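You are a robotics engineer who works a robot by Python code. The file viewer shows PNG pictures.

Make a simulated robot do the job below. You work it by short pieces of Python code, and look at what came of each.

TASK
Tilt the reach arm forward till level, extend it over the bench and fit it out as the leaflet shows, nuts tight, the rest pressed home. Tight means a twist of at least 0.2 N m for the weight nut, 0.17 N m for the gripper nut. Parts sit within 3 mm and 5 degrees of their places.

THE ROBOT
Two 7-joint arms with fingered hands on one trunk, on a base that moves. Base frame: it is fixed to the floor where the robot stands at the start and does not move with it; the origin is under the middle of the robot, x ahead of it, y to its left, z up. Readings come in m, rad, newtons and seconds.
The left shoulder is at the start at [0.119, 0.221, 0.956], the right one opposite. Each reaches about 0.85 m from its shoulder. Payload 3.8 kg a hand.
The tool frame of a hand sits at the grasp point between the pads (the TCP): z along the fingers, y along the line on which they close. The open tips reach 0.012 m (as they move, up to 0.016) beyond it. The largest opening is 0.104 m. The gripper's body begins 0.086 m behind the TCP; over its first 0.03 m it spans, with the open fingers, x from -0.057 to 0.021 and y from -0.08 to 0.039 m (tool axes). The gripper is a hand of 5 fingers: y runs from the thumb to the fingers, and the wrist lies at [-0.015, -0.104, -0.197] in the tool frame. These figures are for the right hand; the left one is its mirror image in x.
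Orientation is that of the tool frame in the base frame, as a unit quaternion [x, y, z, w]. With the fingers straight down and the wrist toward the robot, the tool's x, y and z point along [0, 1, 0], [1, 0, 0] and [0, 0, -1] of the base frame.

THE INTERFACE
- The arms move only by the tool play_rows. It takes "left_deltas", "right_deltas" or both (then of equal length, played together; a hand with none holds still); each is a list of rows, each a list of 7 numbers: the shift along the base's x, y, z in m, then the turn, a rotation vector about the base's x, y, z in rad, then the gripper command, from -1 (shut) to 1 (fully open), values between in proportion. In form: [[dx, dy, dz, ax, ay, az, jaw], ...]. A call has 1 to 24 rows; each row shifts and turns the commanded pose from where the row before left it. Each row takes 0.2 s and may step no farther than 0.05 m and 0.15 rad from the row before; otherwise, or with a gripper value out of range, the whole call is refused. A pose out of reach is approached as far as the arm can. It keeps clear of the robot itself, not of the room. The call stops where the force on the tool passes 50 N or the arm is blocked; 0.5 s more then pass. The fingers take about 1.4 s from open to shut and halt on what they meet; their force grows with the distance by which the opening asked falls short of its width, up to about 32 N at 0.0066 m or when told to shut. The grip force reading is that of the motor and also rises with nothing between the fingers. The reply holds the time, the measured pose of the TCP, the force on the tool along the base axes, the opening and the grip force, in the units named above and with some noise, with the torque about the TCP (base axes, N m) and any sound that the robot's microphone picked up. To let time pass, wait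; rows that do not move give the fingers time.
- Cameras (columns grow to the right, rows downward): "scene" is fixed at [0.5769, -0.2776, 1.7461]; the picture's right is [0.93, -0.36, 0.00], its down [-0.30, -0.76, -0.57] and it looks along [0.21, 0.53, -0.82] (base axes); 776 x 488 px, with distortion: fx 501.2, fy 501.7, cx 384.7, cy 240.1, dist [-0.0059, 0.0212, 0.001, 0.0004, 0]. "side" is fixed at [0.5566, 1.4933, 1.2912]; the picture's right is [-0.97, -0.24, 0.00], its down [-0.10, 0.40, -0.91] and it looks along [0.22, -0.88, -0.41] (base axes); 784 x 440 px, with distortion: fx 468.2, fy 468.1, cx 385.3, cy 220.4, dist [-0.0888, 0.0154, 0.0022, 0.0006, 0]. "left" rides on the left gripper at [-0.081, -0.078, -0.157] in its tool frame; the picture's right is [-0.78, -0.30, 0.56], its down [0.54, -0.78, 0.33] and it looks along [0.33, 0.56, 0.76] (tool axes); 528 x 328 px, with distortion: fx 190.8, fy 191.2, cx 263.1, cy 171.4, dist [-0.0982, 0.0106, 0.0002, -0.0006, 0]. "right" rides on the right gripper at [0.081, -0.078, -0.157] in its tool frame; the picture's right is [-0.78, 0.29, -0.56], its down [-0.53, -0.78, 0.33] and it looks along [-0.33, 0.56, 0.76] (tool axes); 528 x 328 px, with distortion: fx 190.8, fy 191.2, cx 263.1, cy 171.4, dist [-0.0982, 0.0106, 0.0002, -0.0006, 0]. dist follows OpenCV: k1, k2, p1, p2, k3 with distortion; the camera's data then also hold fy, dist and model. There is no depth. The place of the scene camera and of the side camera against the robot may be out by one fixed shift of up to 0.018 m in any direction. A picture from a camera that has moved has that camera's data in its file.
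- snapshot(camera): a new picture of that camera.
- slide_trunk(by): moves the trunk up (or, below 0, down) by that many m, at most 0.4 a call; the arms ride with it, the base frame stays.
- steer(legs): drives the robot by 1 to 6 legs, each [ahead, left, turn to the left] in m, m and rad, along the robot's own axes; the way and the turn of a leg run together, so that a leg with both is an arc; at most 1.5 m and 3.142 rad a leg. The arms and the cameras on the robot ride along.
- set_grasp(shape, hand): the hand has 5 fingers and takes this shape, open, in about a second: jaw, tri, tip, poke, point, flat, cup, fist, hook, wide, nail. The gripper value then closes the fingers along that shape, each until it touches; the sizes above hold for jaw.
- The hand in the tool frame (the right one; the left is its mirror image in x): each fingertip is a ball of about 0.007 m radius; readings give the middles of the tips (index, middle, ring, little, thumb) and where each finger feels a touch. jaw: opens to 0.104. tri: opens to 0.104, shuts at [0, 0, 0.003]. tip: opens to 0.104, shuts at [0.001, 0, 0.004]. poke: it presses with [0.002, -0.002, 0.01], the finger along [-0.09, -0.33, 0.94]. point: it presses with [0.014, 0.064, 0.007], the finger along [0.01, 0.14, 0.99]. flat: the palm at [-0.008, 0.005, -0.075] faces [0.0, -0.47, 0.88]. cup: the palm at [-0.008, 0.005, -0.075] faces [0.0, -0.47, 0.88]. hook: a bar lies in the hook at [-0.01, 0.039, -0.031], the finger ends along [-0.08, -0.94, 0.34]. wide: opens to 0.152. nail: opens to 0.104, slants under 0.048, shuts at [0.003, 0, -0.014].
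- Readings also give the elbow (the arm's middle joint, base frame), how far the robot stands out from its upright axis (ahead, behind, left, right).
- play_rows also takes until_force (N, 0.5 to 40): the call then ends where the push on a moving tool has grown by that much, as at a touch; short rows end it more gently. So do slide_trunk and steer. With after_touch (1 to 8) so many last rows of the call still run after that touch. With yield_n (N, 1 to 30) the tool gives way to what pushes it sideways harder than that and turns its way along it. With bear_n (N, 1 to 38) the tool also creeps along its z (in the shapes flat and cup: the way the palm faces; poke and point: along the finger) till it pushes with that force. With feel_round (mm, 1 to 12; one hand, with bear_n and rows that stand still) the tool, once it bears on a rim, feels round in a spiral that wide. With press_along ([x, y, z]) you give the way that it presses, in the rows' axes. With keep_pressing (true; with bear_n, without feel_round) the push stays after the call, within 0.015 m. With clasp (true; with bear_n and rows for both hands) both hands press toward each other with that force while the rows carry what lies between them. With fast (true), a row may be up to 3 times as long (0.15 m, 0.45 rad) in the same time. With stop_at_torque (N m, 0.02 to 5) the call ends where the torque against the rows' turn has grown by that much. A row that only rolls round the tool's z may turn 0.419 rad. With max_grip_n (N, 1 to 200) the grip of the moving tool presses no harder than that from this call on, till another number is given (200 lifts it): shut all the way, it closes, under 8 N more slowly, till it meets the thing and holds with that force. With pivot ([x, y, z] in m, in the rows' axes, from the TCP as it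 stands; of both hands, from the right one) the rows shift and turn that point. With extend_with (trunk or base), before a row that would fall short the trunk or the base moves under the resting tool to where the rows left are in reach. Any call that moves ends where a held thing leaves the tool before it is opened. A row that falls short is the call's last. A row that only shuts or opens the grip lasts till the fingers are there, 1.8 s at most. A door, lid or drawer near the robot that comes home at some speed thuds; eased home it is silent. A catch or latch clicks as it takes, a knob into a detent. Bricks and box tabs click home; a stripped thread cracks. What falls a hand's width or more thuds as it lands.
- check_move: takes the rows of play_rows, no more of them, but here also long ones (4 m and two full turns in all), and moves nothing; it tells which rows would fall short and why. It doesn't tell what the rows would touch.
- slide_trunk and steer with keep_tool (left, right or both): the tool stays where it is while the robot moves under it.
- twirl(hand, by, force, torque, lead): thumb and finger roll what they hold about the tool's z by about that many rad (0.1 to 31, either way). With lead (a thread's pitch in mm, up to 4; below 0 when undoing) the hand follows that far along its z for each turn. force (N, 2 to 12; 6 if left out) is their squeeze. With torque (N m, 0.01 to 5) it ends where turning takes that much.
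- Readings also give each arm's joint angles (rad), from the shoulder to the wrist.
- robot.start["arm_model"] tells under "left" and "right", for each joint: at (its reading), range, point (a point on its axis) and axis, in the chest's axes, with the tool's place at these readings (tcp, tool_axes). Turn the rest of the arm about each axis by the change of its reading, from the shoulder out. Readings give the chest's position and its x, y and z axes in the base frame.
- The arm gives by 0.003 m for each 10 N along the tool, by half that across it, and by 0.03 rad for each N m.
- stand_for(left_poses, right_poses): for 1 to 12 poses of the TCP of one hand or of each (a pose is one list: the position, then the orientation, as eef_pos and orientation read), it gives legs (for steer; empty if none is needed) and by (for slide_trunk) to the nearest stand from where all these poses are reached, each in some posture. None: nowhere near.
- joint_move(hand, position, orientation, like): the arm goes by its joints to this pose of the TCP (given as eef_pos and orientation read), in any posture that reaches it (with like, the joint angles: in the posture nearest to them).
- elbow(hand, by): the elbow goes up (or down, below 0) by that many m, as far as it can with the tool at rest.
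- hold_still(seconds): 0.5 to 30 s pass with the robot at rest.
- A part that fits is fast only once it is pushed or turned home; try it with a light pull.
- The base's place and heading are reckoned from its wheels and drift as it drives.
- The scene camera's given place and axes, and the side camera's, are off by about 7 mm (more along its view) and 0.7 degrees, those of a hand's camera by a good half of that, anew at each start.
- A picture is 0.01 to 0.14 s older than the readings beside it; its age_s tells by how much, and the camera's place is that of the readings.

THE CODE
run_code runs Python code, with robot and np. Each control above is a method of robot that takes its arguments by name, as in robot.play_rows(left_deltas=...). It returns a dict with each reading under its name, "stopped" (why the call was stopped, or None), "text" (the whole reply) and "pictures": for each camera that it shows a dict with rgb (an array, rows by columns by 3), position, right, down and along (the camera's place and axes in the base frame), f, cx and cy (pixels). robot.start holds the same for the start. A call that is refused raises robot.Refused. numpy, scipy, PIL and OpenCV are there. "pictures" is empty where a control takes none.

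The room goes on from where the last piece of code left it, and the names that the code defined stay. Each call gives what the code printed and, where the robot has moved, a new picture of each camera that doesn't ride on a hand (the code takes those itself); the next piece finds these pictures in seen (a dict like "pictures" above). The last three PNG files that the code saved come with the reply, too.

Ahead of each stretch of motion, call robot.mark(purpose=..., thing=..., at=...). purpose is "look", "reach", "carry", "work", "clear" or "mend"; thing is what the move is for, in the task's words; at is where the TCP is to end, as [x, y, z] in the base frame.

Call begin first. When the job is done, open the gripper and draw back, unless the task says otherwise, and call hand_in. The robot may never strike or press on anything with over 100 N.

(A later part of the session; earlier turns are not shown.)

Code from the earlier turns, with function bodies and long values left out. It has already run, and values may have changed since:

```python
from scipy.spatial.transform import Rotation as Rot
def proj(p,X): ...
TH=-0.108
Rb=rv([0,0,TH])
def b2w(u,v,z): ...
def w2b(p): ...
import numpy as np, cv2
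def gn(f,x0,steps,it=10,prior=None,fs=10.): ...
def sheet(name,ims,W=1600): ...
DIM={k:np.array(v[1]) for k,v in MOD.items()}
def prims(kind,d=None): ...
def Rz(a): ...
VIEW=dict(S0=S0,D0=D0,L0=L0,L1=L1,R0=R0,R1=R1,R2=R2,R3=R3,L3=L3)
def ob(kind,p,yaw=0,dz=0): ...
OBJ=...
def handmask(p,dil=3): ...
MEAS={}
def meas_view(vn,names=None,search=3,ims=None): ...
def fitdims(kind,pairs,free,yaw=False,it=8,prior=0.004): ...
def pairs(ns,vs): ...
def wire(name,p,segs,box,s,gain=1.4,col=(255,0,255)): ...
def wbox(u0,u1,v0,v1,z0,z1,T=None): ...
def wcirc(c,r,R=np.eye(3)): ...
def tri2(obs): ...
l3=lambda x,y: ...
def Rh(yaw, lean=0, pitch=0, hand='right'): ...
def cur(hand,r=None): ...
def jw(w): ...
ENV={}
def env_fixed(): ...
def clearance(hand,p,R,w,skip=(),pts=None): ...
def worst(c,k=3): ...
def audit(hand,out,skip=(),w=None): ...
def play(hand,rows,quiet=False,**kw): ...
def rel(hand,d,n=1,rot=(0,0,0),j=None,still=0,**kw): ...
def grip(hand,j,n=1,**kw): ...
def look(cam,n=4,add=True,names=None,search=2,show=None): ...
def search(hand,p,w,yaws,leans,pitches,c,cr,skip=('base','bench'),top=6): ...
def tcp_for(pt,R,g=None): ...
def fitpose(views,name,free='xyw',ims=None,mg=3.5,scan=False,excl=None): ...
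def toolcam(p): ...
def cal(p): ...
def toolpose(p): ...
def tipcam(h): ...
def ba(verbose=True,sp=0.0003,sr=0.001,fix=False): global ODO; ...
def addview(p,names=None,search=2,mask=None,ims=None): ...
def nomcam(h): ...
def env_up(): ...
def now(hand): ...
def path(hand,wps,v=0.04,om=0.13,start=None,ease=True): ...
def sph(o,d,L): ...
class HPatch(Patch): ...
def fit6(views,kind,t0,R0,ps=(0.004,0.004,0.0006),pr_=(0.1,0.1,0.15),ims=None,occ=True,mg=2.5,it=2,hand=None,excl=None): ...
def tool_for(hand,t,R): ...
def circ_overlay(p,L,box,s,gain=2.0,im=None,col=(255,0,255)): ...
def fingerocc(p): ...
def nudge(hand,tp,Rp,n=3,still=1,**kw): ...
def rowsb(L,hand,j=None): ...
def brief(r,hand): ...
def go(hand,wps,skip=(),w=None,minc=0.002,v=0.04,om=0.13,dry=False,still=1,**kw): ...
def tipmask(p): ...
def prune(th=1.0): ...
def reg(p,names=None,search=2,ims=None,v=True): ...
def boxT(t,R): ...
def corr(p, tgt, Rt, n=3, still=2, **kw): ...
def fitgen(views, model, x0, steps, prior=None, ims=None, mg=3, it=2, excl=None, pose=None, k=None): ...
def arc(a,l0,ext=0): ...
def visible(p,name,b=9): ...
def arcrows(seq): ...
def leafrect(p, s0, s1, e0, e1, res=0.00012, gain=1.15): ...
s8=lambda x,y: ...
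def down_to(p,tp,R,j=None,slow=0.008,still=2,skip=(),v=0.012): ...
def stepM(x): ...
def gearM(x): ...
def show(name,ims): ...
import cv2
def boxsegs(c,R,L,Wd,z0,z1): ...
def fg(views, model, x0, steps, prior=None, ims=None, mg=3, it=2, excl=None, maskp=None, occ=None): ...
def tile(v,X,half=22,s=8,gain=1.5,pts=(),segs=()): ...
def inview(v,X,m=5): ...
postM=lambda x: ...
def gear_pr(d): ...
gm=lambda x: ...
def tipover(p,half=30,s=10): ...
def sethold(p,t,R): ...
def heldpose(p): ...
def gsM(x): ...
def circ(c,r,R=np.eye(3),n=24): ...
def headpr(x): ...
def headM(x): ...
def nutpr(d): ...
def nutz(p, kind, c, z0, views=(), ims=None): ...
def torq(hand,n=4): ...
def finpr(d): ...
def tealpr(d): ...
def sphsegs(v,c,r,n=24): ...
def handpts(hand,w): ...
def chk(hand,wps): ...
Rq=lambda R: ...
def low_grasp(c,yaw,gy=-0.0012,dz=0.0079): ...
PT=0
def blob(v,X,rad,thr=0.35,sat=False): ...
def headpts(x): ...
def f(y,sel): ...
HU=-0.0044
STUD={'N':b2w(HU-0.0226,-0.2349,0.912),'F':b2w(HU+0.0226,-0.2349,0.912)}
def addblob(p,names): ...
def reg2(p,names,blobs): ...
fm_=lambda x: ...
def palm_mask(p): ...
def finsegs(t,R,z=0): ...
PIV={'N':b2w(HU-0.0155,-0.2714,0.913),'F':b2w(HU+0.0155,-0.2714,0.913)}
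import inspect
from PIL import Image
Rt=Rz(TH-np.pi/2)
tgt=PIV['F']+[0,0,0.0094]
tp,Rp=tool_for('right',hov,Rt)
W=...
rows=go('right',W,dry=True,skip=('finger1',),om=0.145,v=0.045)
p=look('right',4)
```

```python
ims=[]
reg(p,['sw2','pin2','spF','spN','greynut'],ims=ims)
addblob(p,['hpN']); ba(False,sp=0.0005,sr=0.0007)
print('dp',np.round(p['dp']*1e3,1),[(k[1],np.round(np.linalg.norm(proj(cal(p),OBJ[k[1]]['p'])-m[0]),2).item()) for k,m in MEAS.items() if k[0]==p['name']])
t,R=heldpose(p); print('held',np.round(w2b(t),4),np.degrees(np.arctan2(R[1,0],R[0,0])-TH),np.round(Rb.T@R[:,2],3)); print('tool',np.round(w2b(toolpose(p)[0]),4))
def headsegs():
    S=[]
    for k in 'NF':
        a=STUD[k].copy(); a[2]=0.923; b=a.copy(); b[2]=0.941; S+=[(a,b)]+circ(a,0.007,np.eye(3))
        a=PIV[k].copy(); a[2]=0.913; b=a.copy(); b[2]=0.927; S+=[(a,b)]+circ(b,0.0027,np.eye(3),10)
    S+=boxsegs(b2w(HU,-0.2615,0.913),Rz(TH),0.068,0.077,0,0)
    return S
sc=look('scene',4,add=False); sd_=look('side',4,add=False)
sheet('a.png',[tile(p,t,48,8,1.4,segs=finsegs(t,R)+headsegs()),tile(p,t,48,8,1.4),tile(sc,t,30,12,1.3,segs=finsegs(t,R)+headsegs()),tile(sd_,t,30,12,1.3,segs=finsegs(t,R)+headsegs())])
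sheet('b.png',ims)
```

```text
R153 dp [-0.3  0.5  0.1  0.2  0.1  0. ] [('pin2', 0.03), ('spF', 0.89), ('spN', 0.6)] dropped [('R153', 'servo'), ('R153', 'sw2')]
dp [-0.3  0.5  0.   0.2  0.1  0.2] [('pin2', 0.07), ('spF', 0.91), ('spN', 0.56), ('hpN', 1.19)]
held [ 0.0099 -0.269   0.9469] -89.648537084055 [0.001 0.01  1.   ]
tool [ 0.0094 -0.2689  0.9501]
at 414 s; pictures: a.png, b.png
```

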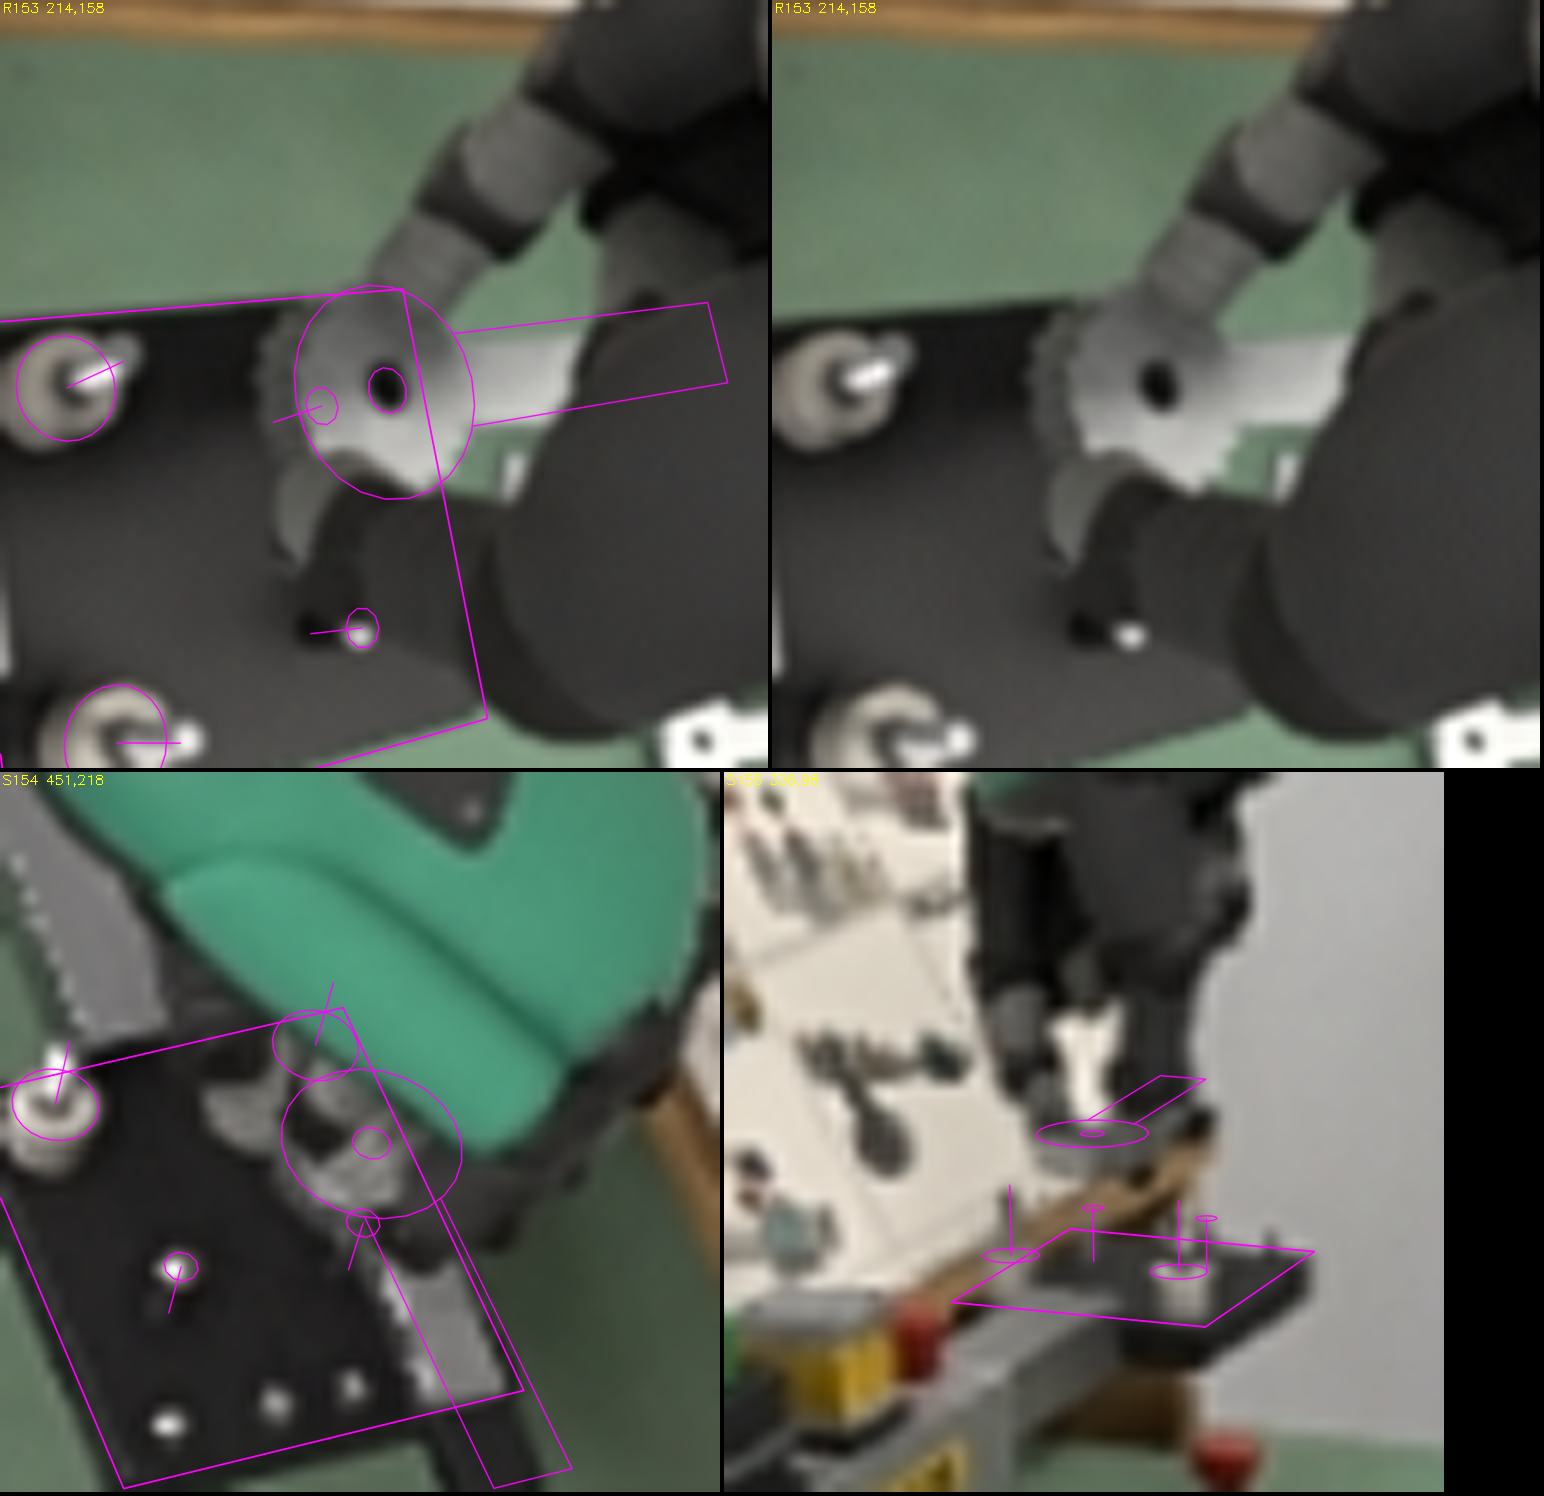

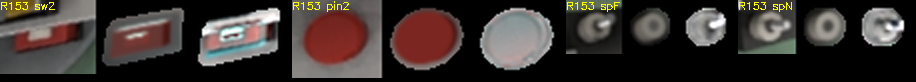

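```python
tt,RR=toolpose(p)
def droop(a,t=t,R=R):
    c=tt+RR@np.array([0.0017,0,0.0036]); Q=Rot.from_rotvec(RR[:,1]*np.radians(a)).as_matrix()
    return c+Q@(t-c),Q@R
for a in (5,-5):
    t2,R2=droop(a); print(a,np.round(Rb.T@R2[:,0],3),np.round(Rb.T@R2[:,2],3))
def finbox(t,R):
    return finsegs(t,R)+finsegs(t,R,-0.0094)
sg=-1 if (droop(5)[1][2,0]>0) else 1
T=[]
for a in (0,4,8,12):
    t2,R2=droop(sg*a); m=t+R[:,0]*0.027
    T+= [tile(p,t+R[:,0]*0.012,26,10,1.5,segs=finbox(t2,R2)),tile(sc,m,26,10,1.5,segs=finbox(t2,R2)),tile(sd_,m,13,20,1.4,segs=finbox(t2,R2))]
sheet('a.png',T[:6]); sheet('b.png',T[6:])
sheet('c.png',[tile(p,t+R[:,0]*0.012,26,10,1.5),tile(sc,m,26,10,1.5),tile(sd_,m,13,20,1.4)]); print(sg)
```

```text
5 [ 0.008 -0.998 -0.062] [-0.048 -0.062  0.997]
-5 [ 0.008 -0.997  0.081] [0.051 0.082 0.995]
1
at 414 s; pictures: a.png, b.png, c.png
```

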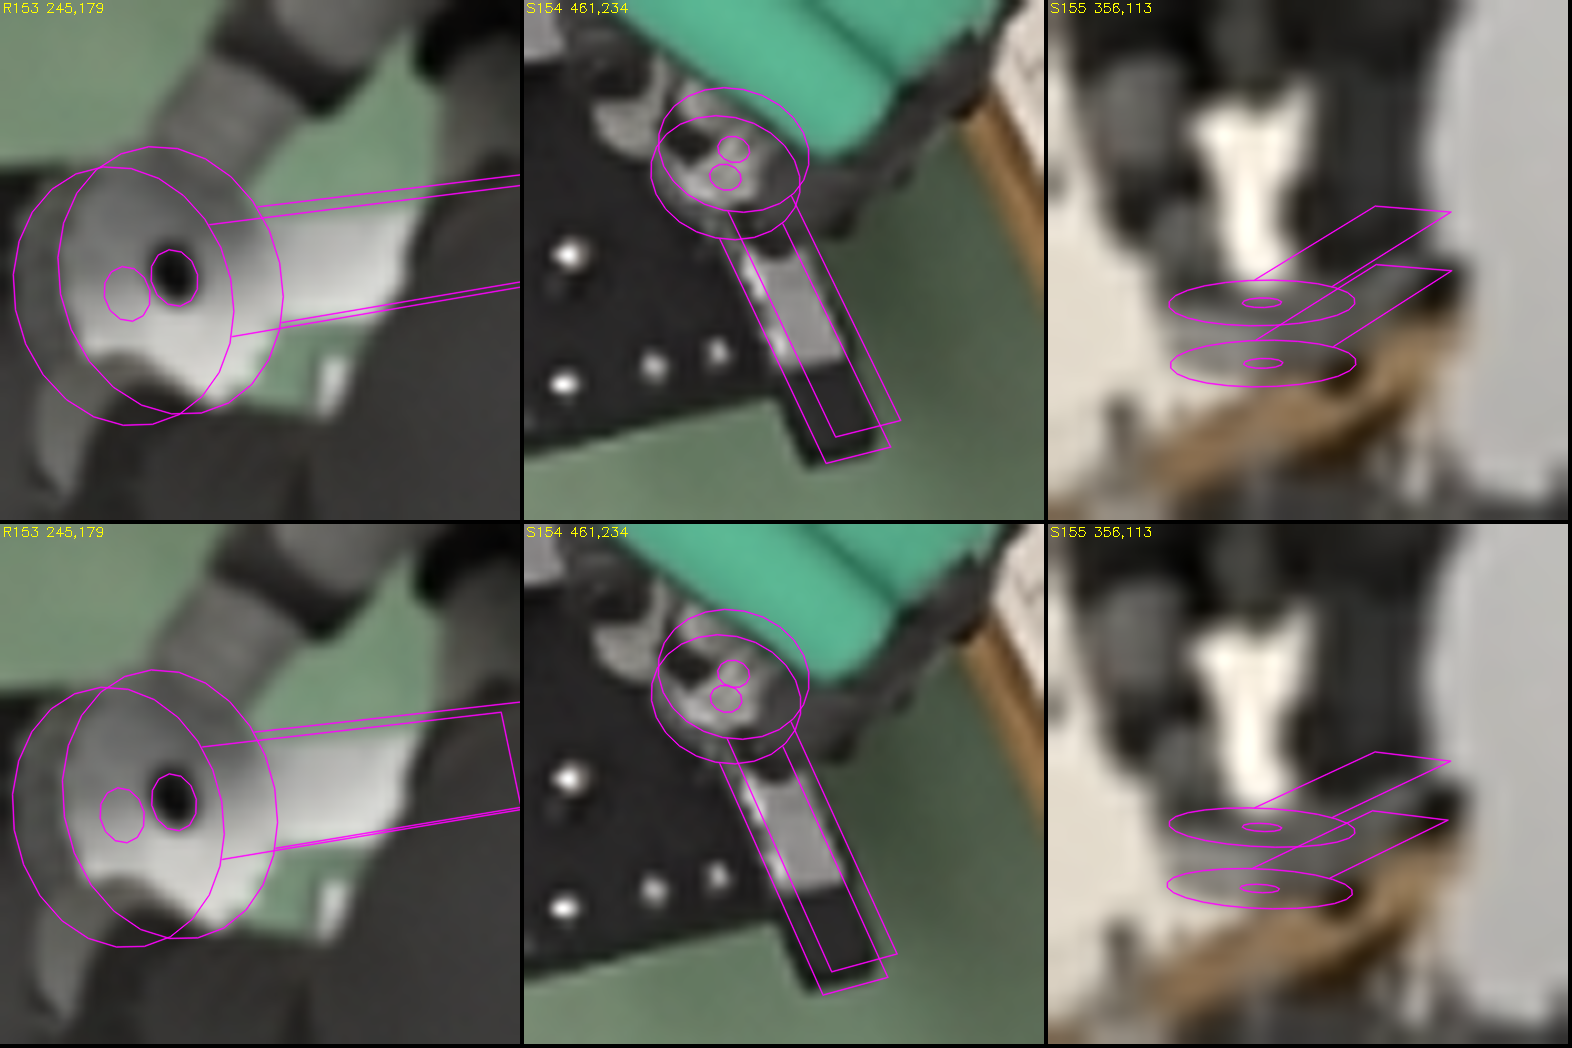

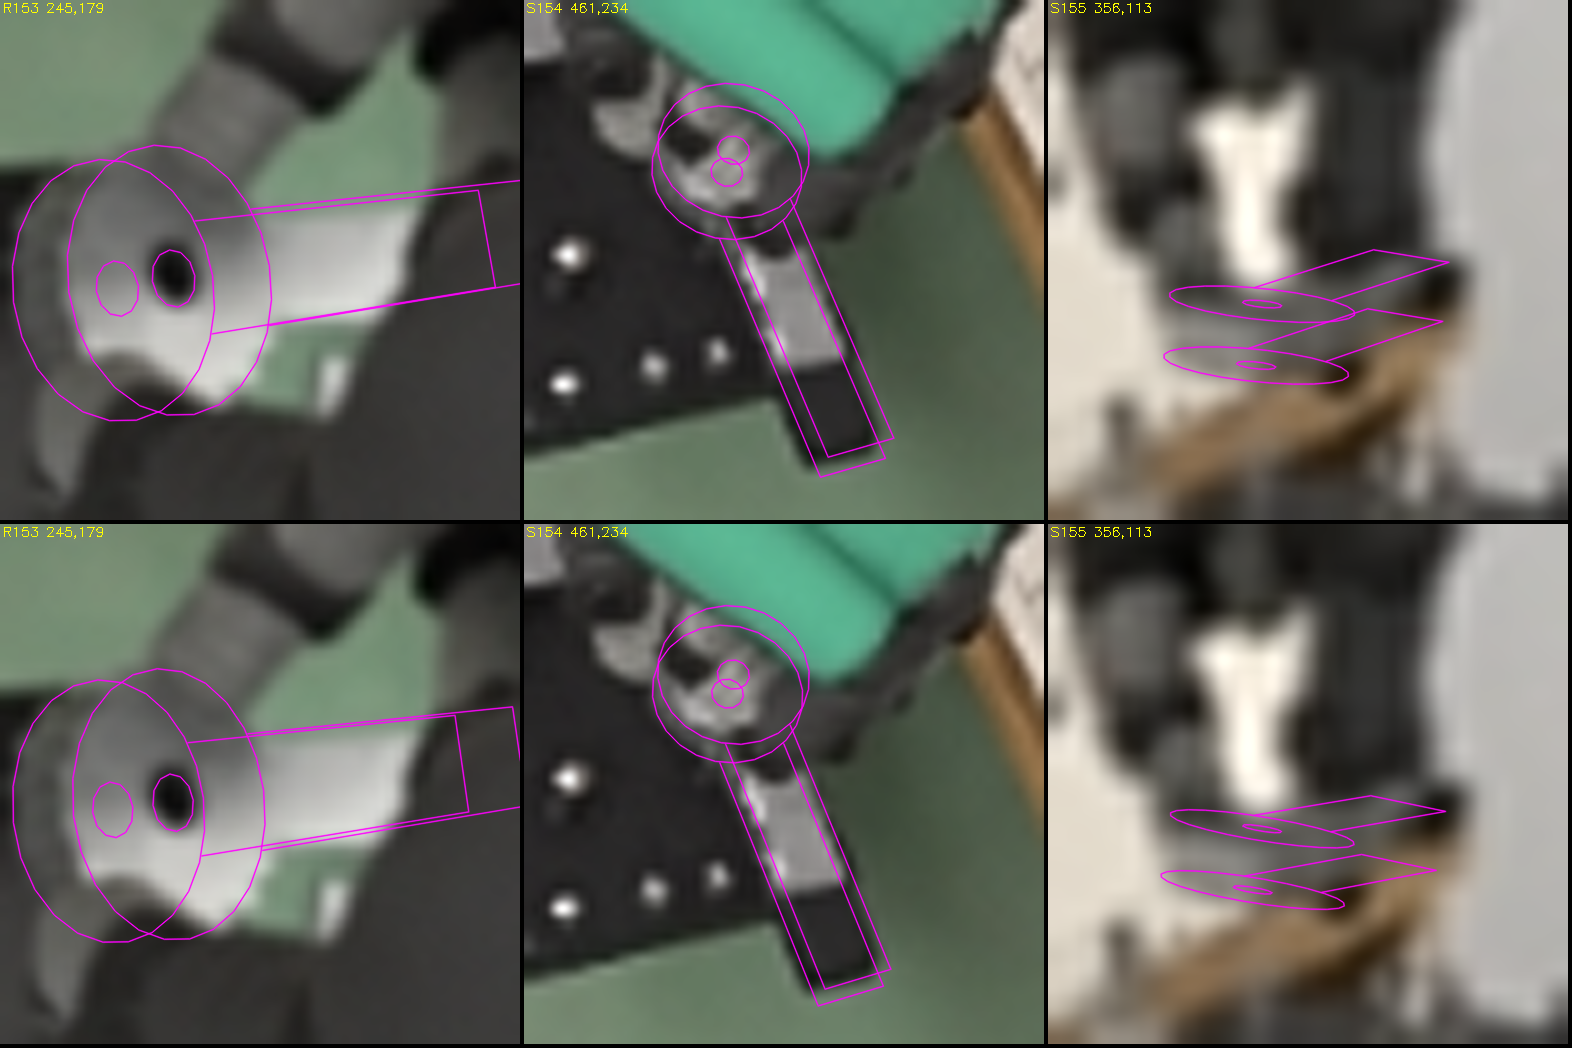

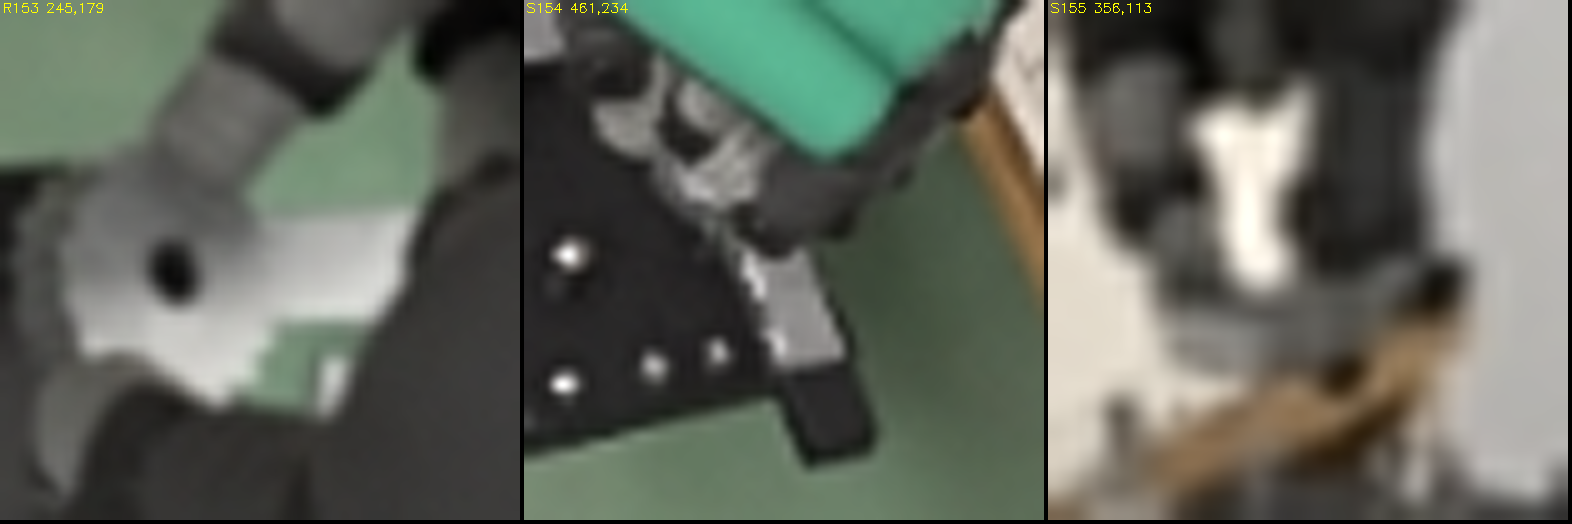

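```python
from scipy.ndimage import map_coordinates as mc
from scipy.optimize import least_squares
img=np.asarray(p['rgb'],float); q=cal(p)
def holec(img,c0,rad=5.5):
    g=img.mean(2); yy,xx=np.mgrid[:g.shape[0],:g.shape[1]]; d=np.hypot(xx-c0[0],yy-c0[1])
    ring=(d>rad-1.3)&(d<rad+1.2); A=np.c_[np.ones(ring.sum()),xx[ring]-c0[0],yy[ring]-c0[1]]
    co=np.linalg.lstsq(A,g[ring],rcond=None)[0]; m=d<rad-0.8
    bg=co[0]+co[1]*(xx[m]-c0[0])+co[2]*(yy[m]-c0[1]); w=np.clip(1-g[m]/bg,0,1); w=np.clip(w-0.08,0,None)
    return np.array([(w*xx[m]).sum(),(w*yy[m]).sum()])/w.sum()
hc=holec(img,proj(q,t)); hc=holec(img,hc); print('hole',hc,proj(q,t))
# arm edges by column: use red-vs-green contrast
E=[]
for x in range(272,286):
    col=img[:,x]; s=col[:,0]/col[:,1]
    ys=np.arange(194,206); a=col[194:197,0].mean(); 
    g=np.diff(col[195:205,2]); k=np.argmax(g); w=np.clip(g[max(k-2,0):k+3],0,None); yy=np.arange(len(g))[max(k-2,0):k+3]+195.5; up=(w*yy).sum()/w.sum()
    g=-np.diff(col[206:216,2]); k=np.argmax(g); w=np.clip(g[max(k-2,0):k+3],0,None); yy=np.arange(len(g))[max(k-2,0):k+3]+206.5; lo=(w*yy).sum()/w.sum()
    E.append((x,up,lo))
print(np.round(E,2))
def edge_at(t,R,side,z,x):
    s=np.linspace(0.01,0.06,60); P=np.array([proj(q,t+R@np.array([a,side*0.0064,z])) for a in s]); return np.interp(x,P[:,0],P[:,1])
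for dh in (0,-2,-3,-4):
    t2,R2=droop(8); R2=Rot.from_rotvec(-RR[:,2]*np.radians(dh)).as_matrix()@R2
    print(dh,[[round(float(edge_at(t2,R2,sd,z,x)),2) for x in (274,282)] for sd in (1,-1) for z in (0,-0.0094)])
```

```text
hole [261.9197 205.7459] [261.9594 206.2917]
[[272.   200.47 213.04]
 [273.   200.63 210.73]
 [274.   200.57 210.73]
 [275.   200.36 210.65]
 [276.   200.26 210.67]
 [277.   200.19 210.59]
 [278.   200.23 210.53]
 [279.   200.18 210.55]
 [280.   200.22 210.71]
 [281.   199.95 210.82]
 [282.   199.89 210.43]
 [283.   199.8  209.42]
 [284.   199.57 208.24]
 [285.   199.2  207.52]]
0 [[198.94, 198.1], [199.52, 198.66], [210.64, 209.33], [210.55, 209.24]]
-2 [[199.54, 199.07], [200.32, 199.82], [211.18, 210.25], [211.31, 210.37]]
-3 [[199.83, 199.54], [200.72, 200.39], [211.45, 210.7], [211.68, 210.93]]
-4 [[200.12, 200.01], [201.1, 200.96], [211.72, 211.16], [212.06, 211.49]]
at 414 s; pictures: none, as the robot has not moved
```

```python
T=[]
for k in ('R147','R150',p['name']):
    v=VIEW[k]; im=np.asarray(v['rgb'],float)
    h=holec(im,np.array([262,206.])); h=holec(im,h); print(k,np.round(h,2))
    a=cv2.resize(np.clip(im[182:232,240:294]*1.6,0,255).astype(np.uint8),None,fx=9.6,fy=9.6,interpolation=cv2.INTER_CUBIC)
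    for y in (200,210): cv2.line(a,(0,int((y-182+.5)*9.6)),(520,int((y-182+.5)*9.6)),(255,0,255),1)
    T.append(a)
    E=[]
    for x in (274,276,278,280,282):
        col=im[:,x]
        g=np.diff(col[195:205,2]); k_=np.argmax(g); w=np.clip(g[max(k_-2,0):k_+3],0,None); yy=np.arange(len(g))[max(k_-2,0):k_+3]+195.5; up=(w*yy).sum()/w.sum()
        g=-np.diff(col[205:216,2]); k_=np.argmax(g); w=np.clip(g[max(k_-2,0):k_+3],0,None); yy=np.arange(len(g))[max(k_-2,0):k_+3]+205.5; lo=(w*yy).sum()/w.sum()
        E.append((x,up,lo))
    print(np.round(E,2).tolist())
sheet('a.png',T)
print(DIM['finger']); print(prims('finger'))
```

```text
R147 [261.92 205.91]
[[274.0, 198.87, 210.27], [276.0, 198.44, 209.98], [278.0, 198.19, 209.57], [280.0, 198.1, 209.31], [282.0, 198.09, 209.18]]
R150 [261.81 205.92]
[[274.0, 199.11, 210.35], [276.0, 198.66, 209.84], [278.0, 198.16, 209.52], [280.0, 198.04, 209.2], [282.0, 198.0, 209.52]]
R153 [261.92 205.75]
[[274.0, 200.57, 210.73], [276.0, 200.26, 210.67], [278.0, 200.23, 210.53], [280.0, 200.22, 210.71], [282.0, 199.89, 210.43]]
[0.0142 0.0096 0.0128 0.0474 0.0635 0.0129 0.003 ]
[('cyl', 0, 0, 0, np.float64(0.014159485347635146), np.float64(-0.009636864582868129), 0), ('box', 0, np.float64(0.027697578975622843), 0, np.float64(0.039395157951245686), np.float64(0.012780872314109416), np.float64(-0.009636864582868129), 1e-05), ('box', 2, np.float64(0.05545274913539045), 0, np.float64(0.01611518236828953), np.float64(0.012867950346658281), np.float64(-0.009636864582868129), 0.0002), ('disc', 1, 0, 0, np.float64(0.0030162314541415424), 0)]
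at 414 s; pictures: a.png
```

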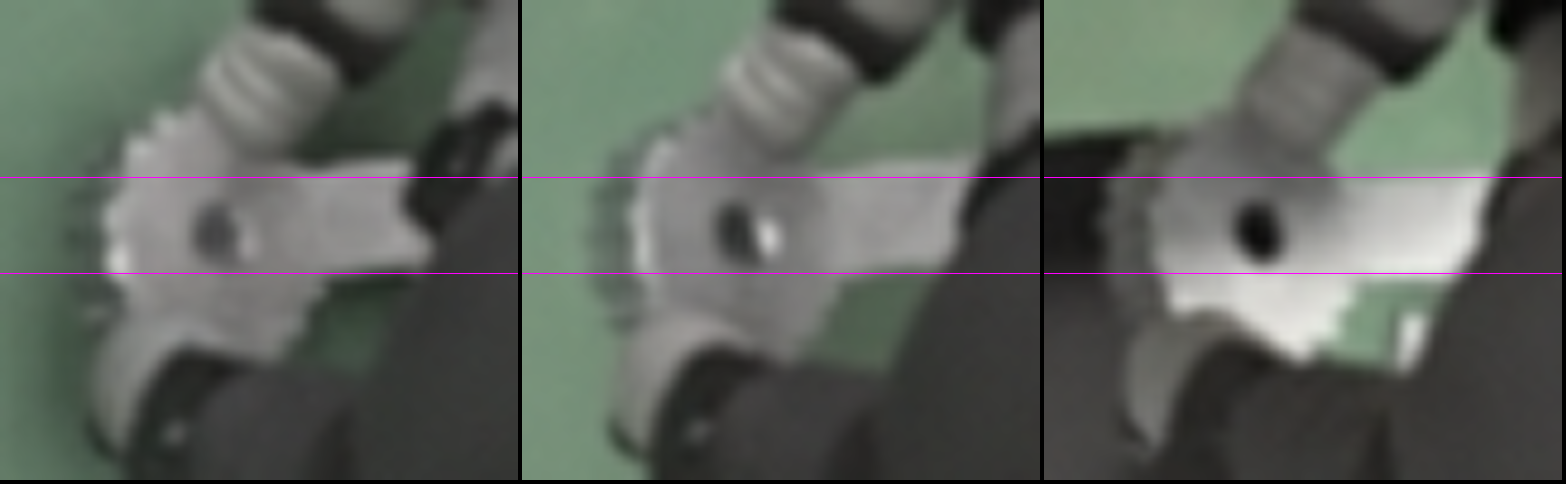

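```python
t2,R2=droop(8); R2=Rot.from_rotvec(-RR[:,2]*np.radians(-2.7)).as_matrix()@R2; t2=t2+Rb@np.array([0.0003,0,0])
print(np.round(w2b(t2),4),np.degrees(np.arctan2(R2[1,0],R2[0,0])-TH),np.round(Rb.T@R2[:,2],3))
sethold(p,t2,R2)
hov=tgt.copy(); hov[2]=0.931+0.0096
tp,Rp=tool_for('right',hov,Rt); print(w2b(tp))
print(worst(clearance('right',tp-[0,0,0.018],Rp,0.034,skip=('finger1',)),5))
print(chk('right',[(tp,Rp),(tp-[0,0,0.018],Rp)]))
r=corr(p,hov,Rt,n=3,still=2)
p=look('right',4); sc=look('scene',4,add=False); sd_=look('side',4,add=False)
reg(p,['pin2','spF','spN','greynut']); addblob(p,['hpN']); ba(False,sp=0.0005,sr=0.0007)
t,R=heldpose(p); print('held',np.round(w2b(t),4),np.degrees(np.arctan2(R[1,0],R[0,0])-TH),np.round(Rb.T@R[:,2],3)); print('tool',np.round(w2b(toolpose(p)[0]),4))
m=t+R[:,0]*0.027
sheet('a.png',[tile(p,t,40,6.5,1.5,segs=finbox(t,R)+headsegs()),tile(sc,m,26,10,1.5,segs=finbox(t,R)+headsegs()),tile(sd_,m,13,20,1.4,segs=finbox(t,R)),tile(p,t,40,6.5,1.5),tile(sc,m,26,10,1.5),tile(sd_,m,13,20,1.4)])
```

```text
[ 0.0102 -0.269   0.9467] -92.07785736587422 [-0.083 -0.101  0.991]
in tool [0.0004 0.0007 0.0034]
[ 0.0106 -0.271   0.944 ]
[('headp', 2.8), ('gF1', 5.2), ('pivN', 5.3), ('studN', 9.6), ('pivF', 12.4)]
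every row is in reach
right fingertips at the last pose, as now bent (base frame): [[0.962, 0.126, 0.923], [0.947, 0.137, 0.986], [0.936, 0.125, 0.995], [0.927, 0.117, 1.002], [0.935, 0.147, 0.925]]
corr [ 1.2 -2.1 -6.1] [-5.9  4.6  2.3]
right t 415.4  | b [ 0.0112 -0.2703  0.9437] yaw -32.3 z [-0.077 -0.102 -0.992] F [-0.1 -0.4 -0.4] Fm [ 0.1 -0.1 -0.4] T [-0.01  0.01  0.02] w 0.021 g 16.4 tips [[0.4, 16.3, 4.6], [0.6, -18.7, 3.3]] elb [-0.31 -0.39  1.01] q [ 1.08  0.73 -0.7   1.78  0.47 -1.88  1.02]
   > right_touch: [[0.0016, 0.0133, 0.0039], -, -, -, [0.0022, -0.0133, 0.0028]]
R156 dp [-0.1 -0.6  0.  -0.2  0.   0. ] [('servo', 0.9), ('pin2', 0.03), ('spF', 0.03), ('spN', 0.01)] dropped [('R153', 'hpN')]
held [ 0.0118 -0.2711  0.941 ] -90.25032121409382 [ 0.003 -0.01   1.   ]
tool [ 0.0113 -0.2706  0.9445]
at 415 s; pictures: scene, side, a.png
```

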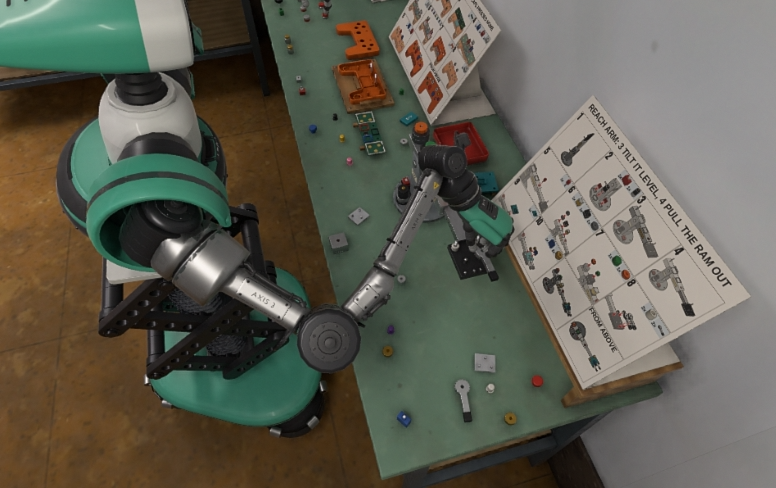

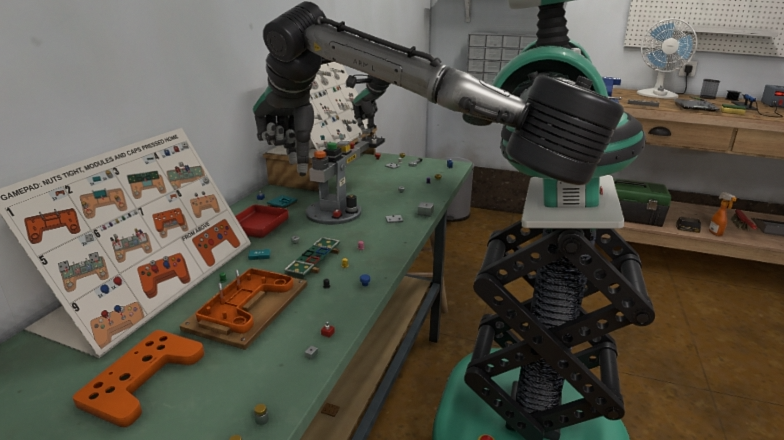

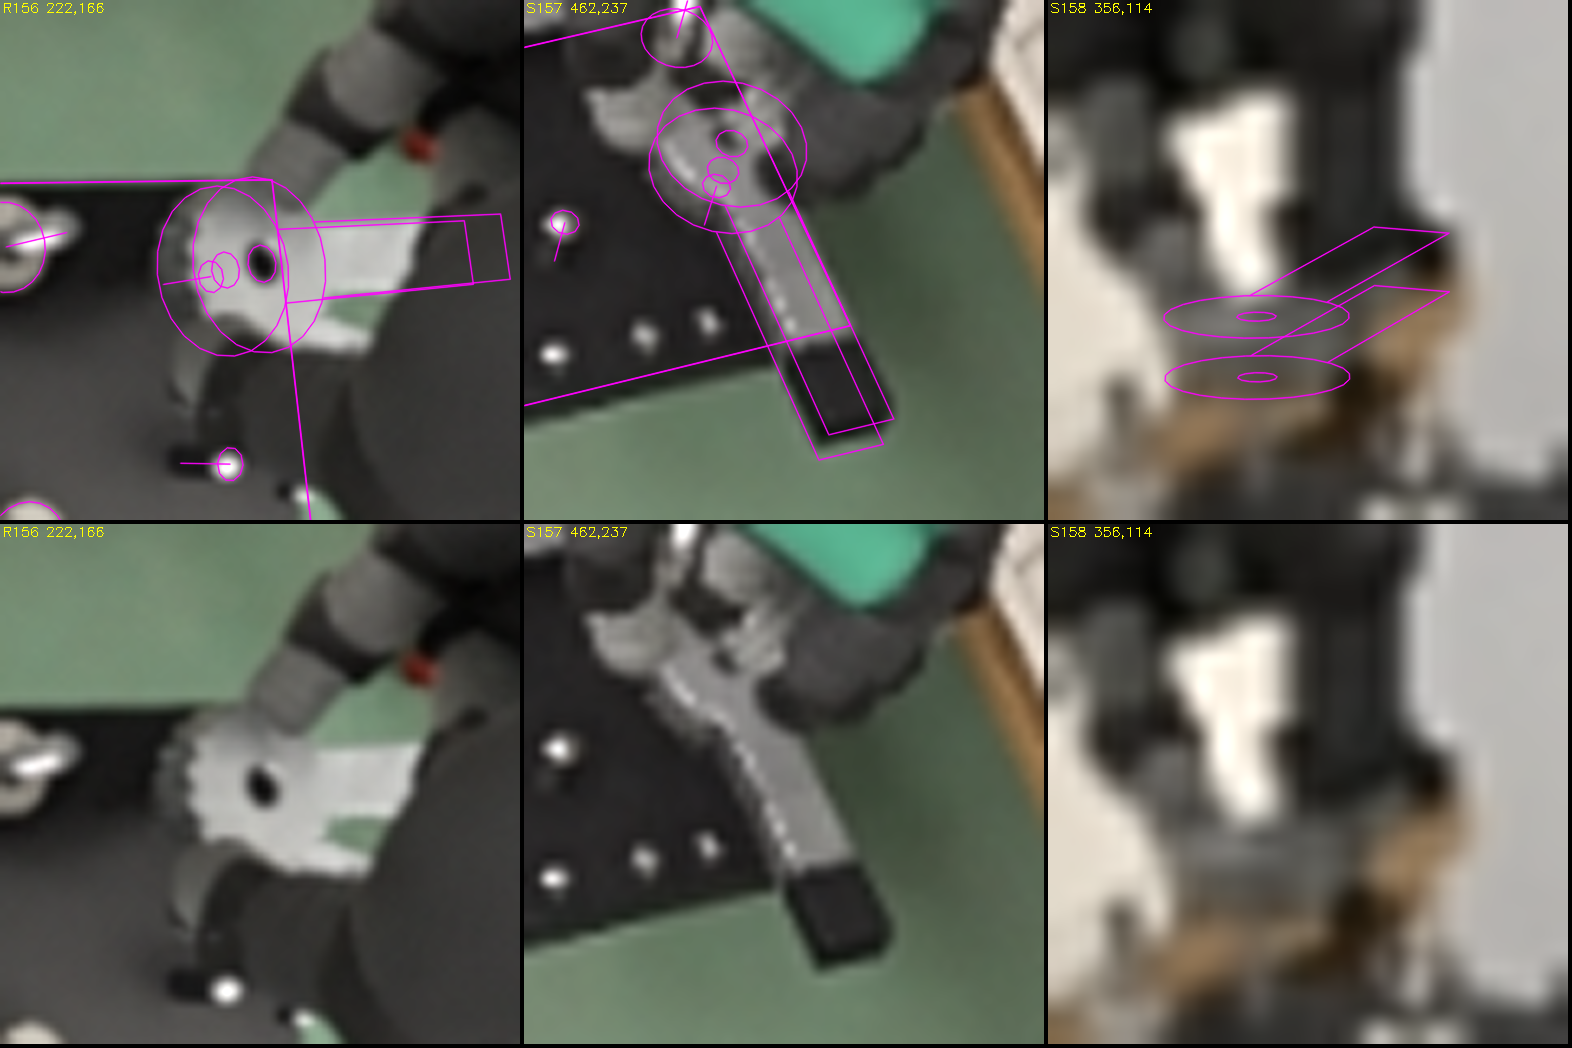

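```python
robot.mark(purpose='work',thing='first gear finger onto far pivot',at=[float(x) for x in toolpose(p)[0]-[0,0,0.0185]])
d=Rb.T@(tgt-t); print(np.round(d*1e3,2))
rows=rowsb([[d[0]*0.6,d[1]*0.6,-0.001],[d[0]*0.4,d[1]*0.4,-0.001]]+[[0,0,-0.0015]]*4+[[0,0,-0.002]]*5+[[0,0,-0.001]]*3,'right')
r=play('right',rows,until_force=3.5)
p=look('right',4); sc=look('scene',4,add=False); sd_=look('side',4,add=False)
reg(p,['pin2','spF','spN']); addblob(p,['hpN']); ba(False,sp=0.0005,sr=0.0007)
t,R=heldpose(p); print('held',np.round(w2b(t),4),np.degrees(np.arctan2(R[1,0],R[0,0])-TH),np.round(Rb.T@R[:,2],3)); print('tool',np.round(w2b(toolpose(p)[0]),4))
m=t+R[:,0]*0.027
sheet('a.png',[tile(p,t,40,6.5,1.5,segs=finbox(t,R)+headsegs()),tile(sc,m,26,10,1.5,segs=finbox(t,R)+headsegs()),tile(sd_,m,13,20,1.4,segs=finbox(t,R)),tile(p,t,40,6.5,1.5),tile(sc,m,26,10,1.5),tile(sd_,m,13,20,1.4)])
```

```text
[ -0.7   -0.31 -18.64]
right t 418.6 STOP stopped in row 14 (right hand): the force on the tool changed by as much as was asked; the | b [ 0.0106 -0.2705  0.9261] yaw -32.3 z [-0.077 -0.102 -0.992] F [ 1.  -0.8 -0.6]  T [-0.01 -0.02  0.  ] w 0.021 g 15.8 tips [[1.5, 17.5, 4.0], [0.6, -18.7, 3.3]] elb [-0.32 -0.4   1.  ] q [ 1.04  0.74 -0.71  1.79  0.45 -1.84  1.03]
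   > right_touch: [[0.0009, 0.0126, 0.0039], -, -, -, [0.0024, -0.013, 0.0027]]
R159 dp [-0.3 -0.1  0.2  0.   0.1 -0. ] [('servo', 0.11), ('pin2', 0.1), ('spF', 0.14), ('spN', 0.06)] dropped []
held [ 0.0112 -0.2721  0.9228] -90.22875658183116 [ 0.001 -0.008  1.   ]
tool [ 0.0107 -0.2716  0.9262]
at 419 s; pictures: scene, side, a.png
```

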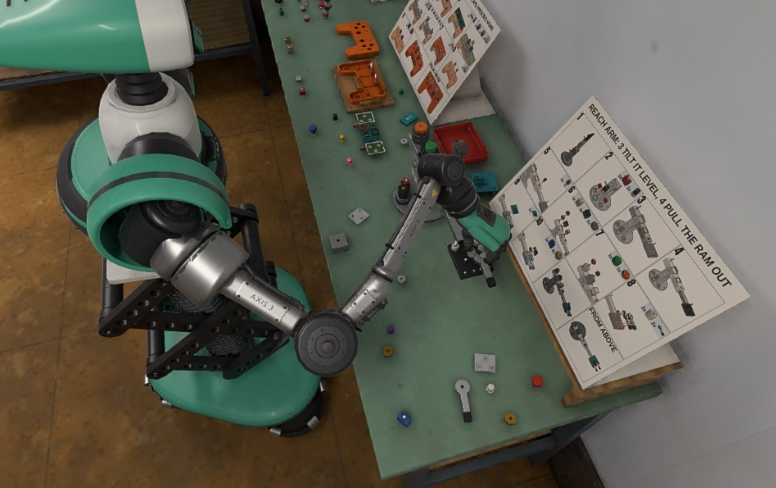

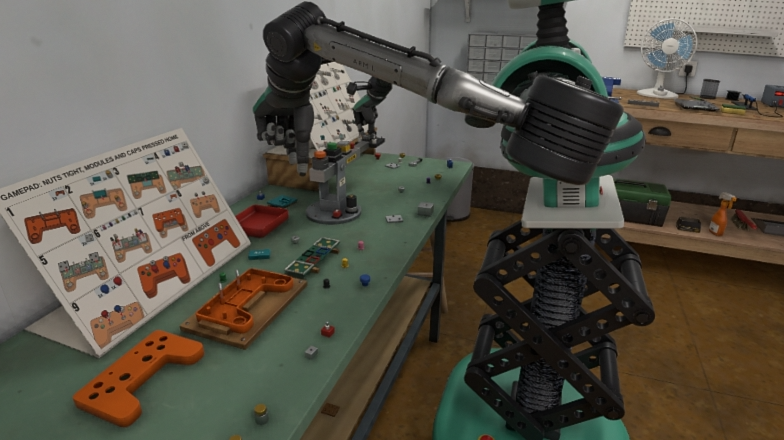

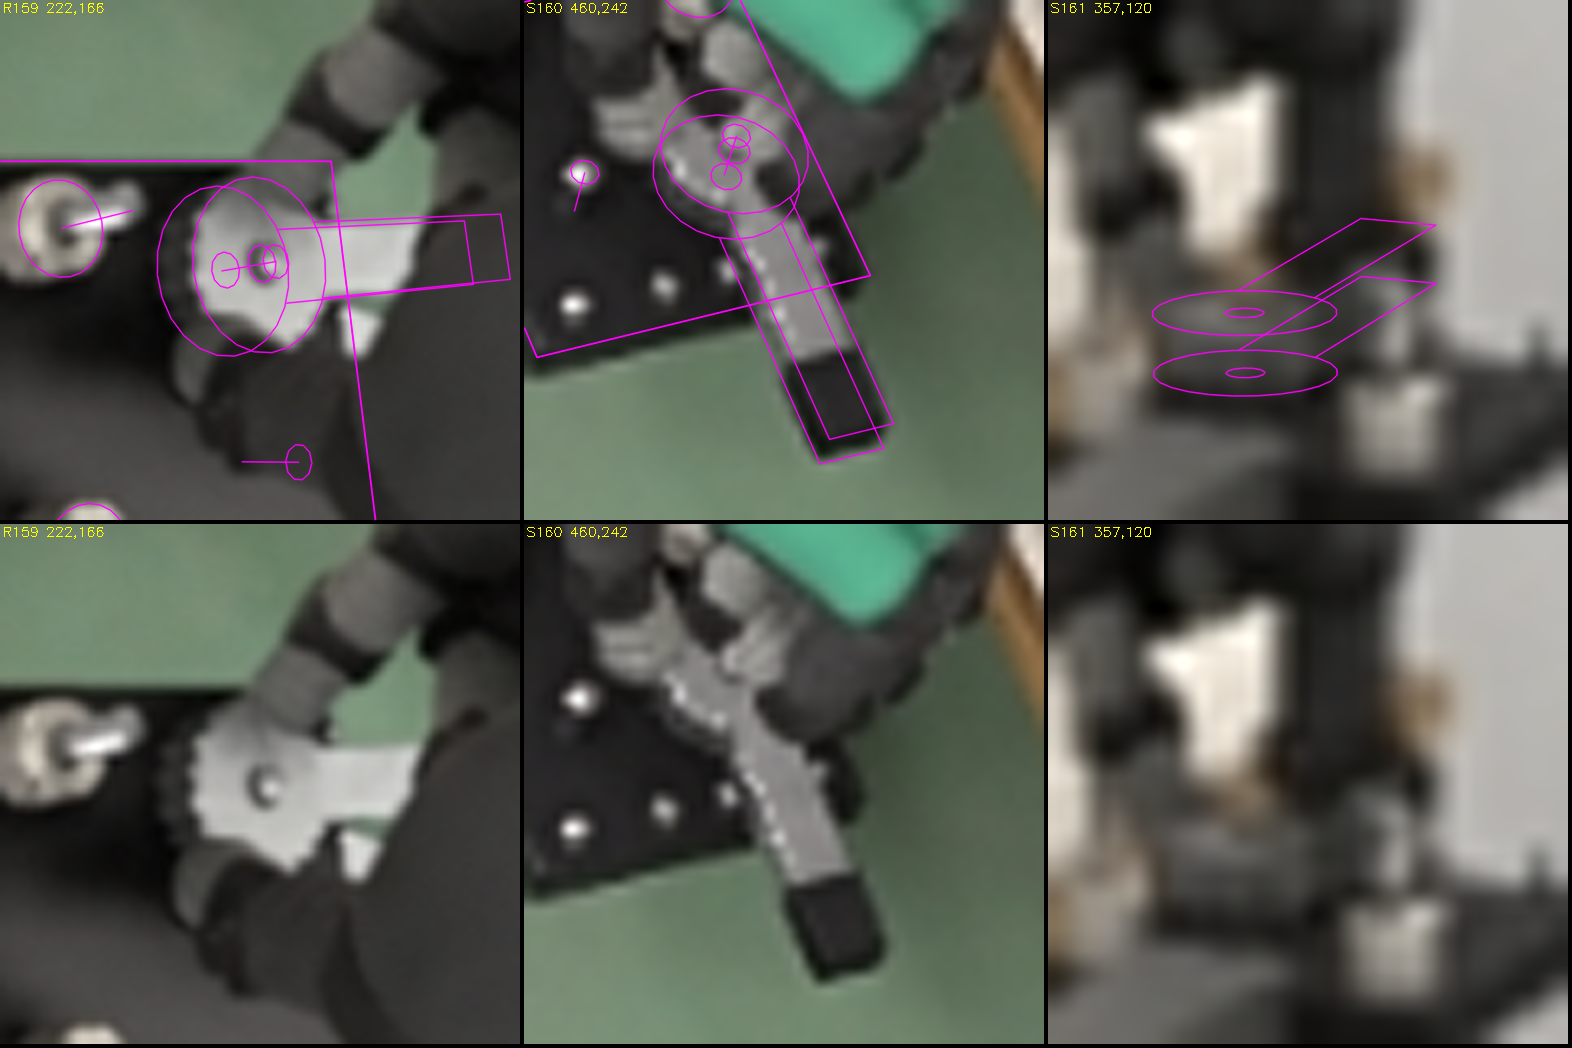

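```python
print(type(ENV)); 
for e in (ENV if isinstance(ENV,list) else ENV.items()): print(e if len(str(e))<200 else str(e)[:200])
print(OBJ['finger1'],OBJ['finger2'])
print(PT)
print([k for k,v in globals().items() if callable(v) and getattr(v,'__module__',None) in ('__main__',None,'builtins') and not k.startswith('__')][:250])
```

```text
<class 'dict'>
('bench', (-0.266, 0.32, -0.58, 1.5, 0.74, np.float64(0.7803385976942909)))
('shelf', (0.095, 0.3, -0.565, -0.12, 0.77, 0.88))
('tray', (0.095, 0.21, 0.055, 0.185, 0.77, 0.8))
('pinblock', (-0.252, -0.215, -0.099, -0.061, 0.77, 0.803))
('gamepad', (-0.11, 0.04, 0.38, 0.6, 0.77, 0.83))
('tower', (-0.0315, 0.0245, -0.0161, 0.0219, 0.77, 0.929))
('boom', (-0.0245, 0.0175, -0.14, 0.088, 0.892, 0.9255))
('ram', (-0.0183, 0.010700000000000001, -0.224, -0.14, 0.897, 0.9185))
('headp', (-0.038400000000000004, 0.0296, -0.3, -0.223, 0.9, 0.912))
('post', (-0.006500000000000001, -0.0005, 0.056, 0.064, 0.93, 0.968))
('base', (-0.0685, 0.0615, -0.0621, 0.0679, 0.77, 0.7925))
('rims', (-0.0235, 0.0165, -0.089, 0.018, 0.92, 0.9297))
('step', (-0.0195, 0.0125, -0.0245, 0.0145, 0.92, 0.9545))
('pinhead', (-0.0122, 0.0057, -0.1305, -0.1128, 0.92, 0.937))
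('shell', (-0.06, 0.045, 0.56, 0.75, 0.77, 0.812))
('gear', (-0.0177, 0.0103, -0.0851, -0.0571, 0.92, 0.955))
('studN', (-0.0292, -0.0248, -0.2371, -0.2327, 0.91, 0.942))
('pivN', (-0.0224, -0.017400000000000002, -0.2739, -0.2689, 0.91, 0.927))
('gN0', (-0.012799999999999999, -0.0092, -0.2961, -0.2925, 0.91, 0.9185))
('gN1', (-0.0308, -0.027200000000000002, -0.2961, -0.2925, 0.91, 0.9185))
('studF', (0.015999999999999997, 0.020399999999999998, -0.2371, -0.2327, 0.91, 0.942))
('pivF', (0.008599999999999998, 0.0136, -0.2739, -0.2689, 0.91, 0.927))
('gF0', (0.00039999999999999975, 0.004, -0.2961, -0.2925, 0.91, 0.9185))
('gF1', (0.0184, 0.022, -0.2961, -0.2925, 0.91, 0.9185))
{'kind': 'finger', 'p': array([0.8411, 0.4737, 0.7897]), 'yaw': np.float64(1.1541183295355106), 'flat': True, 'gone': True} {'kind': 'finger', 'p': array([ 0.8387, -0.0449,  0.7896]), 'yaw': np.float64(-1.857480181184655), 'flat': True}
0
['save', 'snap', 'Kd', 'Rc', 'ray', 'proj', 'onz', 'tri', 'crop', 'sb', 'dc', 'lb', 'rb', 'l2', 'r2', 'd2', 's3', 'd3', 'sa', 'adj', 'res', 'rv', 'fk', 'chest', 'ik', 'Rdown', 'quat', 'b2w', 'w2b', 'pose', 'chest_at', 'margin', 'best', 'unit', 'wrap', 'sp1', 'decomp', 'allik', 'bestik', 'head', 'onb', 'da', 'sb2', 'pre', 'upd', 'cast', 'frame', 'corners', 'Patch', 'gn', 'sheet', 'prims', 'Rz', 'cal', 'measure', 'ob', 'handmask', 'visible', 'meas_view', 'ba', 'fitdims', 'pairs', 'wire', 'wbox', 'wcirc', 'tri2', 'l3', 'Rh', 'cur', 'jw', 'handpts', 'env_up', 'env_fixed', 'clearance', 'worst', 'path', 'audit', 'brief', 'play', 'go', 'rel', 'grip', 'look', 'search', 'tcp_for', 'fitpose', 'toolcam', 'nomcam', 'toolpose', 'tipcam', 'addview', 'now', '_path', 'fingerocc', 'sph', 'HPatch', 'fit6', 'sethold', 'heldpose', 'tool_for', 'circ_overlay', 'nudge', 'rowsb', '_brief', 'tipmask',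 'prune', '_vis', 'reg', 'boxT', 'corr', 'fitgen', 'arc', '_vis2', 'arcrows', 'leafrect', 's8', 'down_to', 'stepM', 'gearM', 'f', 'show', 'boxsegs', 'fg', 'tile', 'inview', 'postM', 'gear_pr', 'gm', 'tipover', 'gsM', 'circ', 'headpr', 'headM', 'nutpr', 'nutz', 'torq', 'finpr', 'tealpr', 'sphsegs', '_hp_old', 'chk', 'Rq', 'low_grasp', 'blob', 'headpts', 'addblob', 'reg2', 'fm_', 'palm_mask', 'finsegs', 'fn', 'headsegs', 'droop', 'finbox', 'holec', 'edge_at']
at 419 s; pictures: none, as the robot has not moved
```

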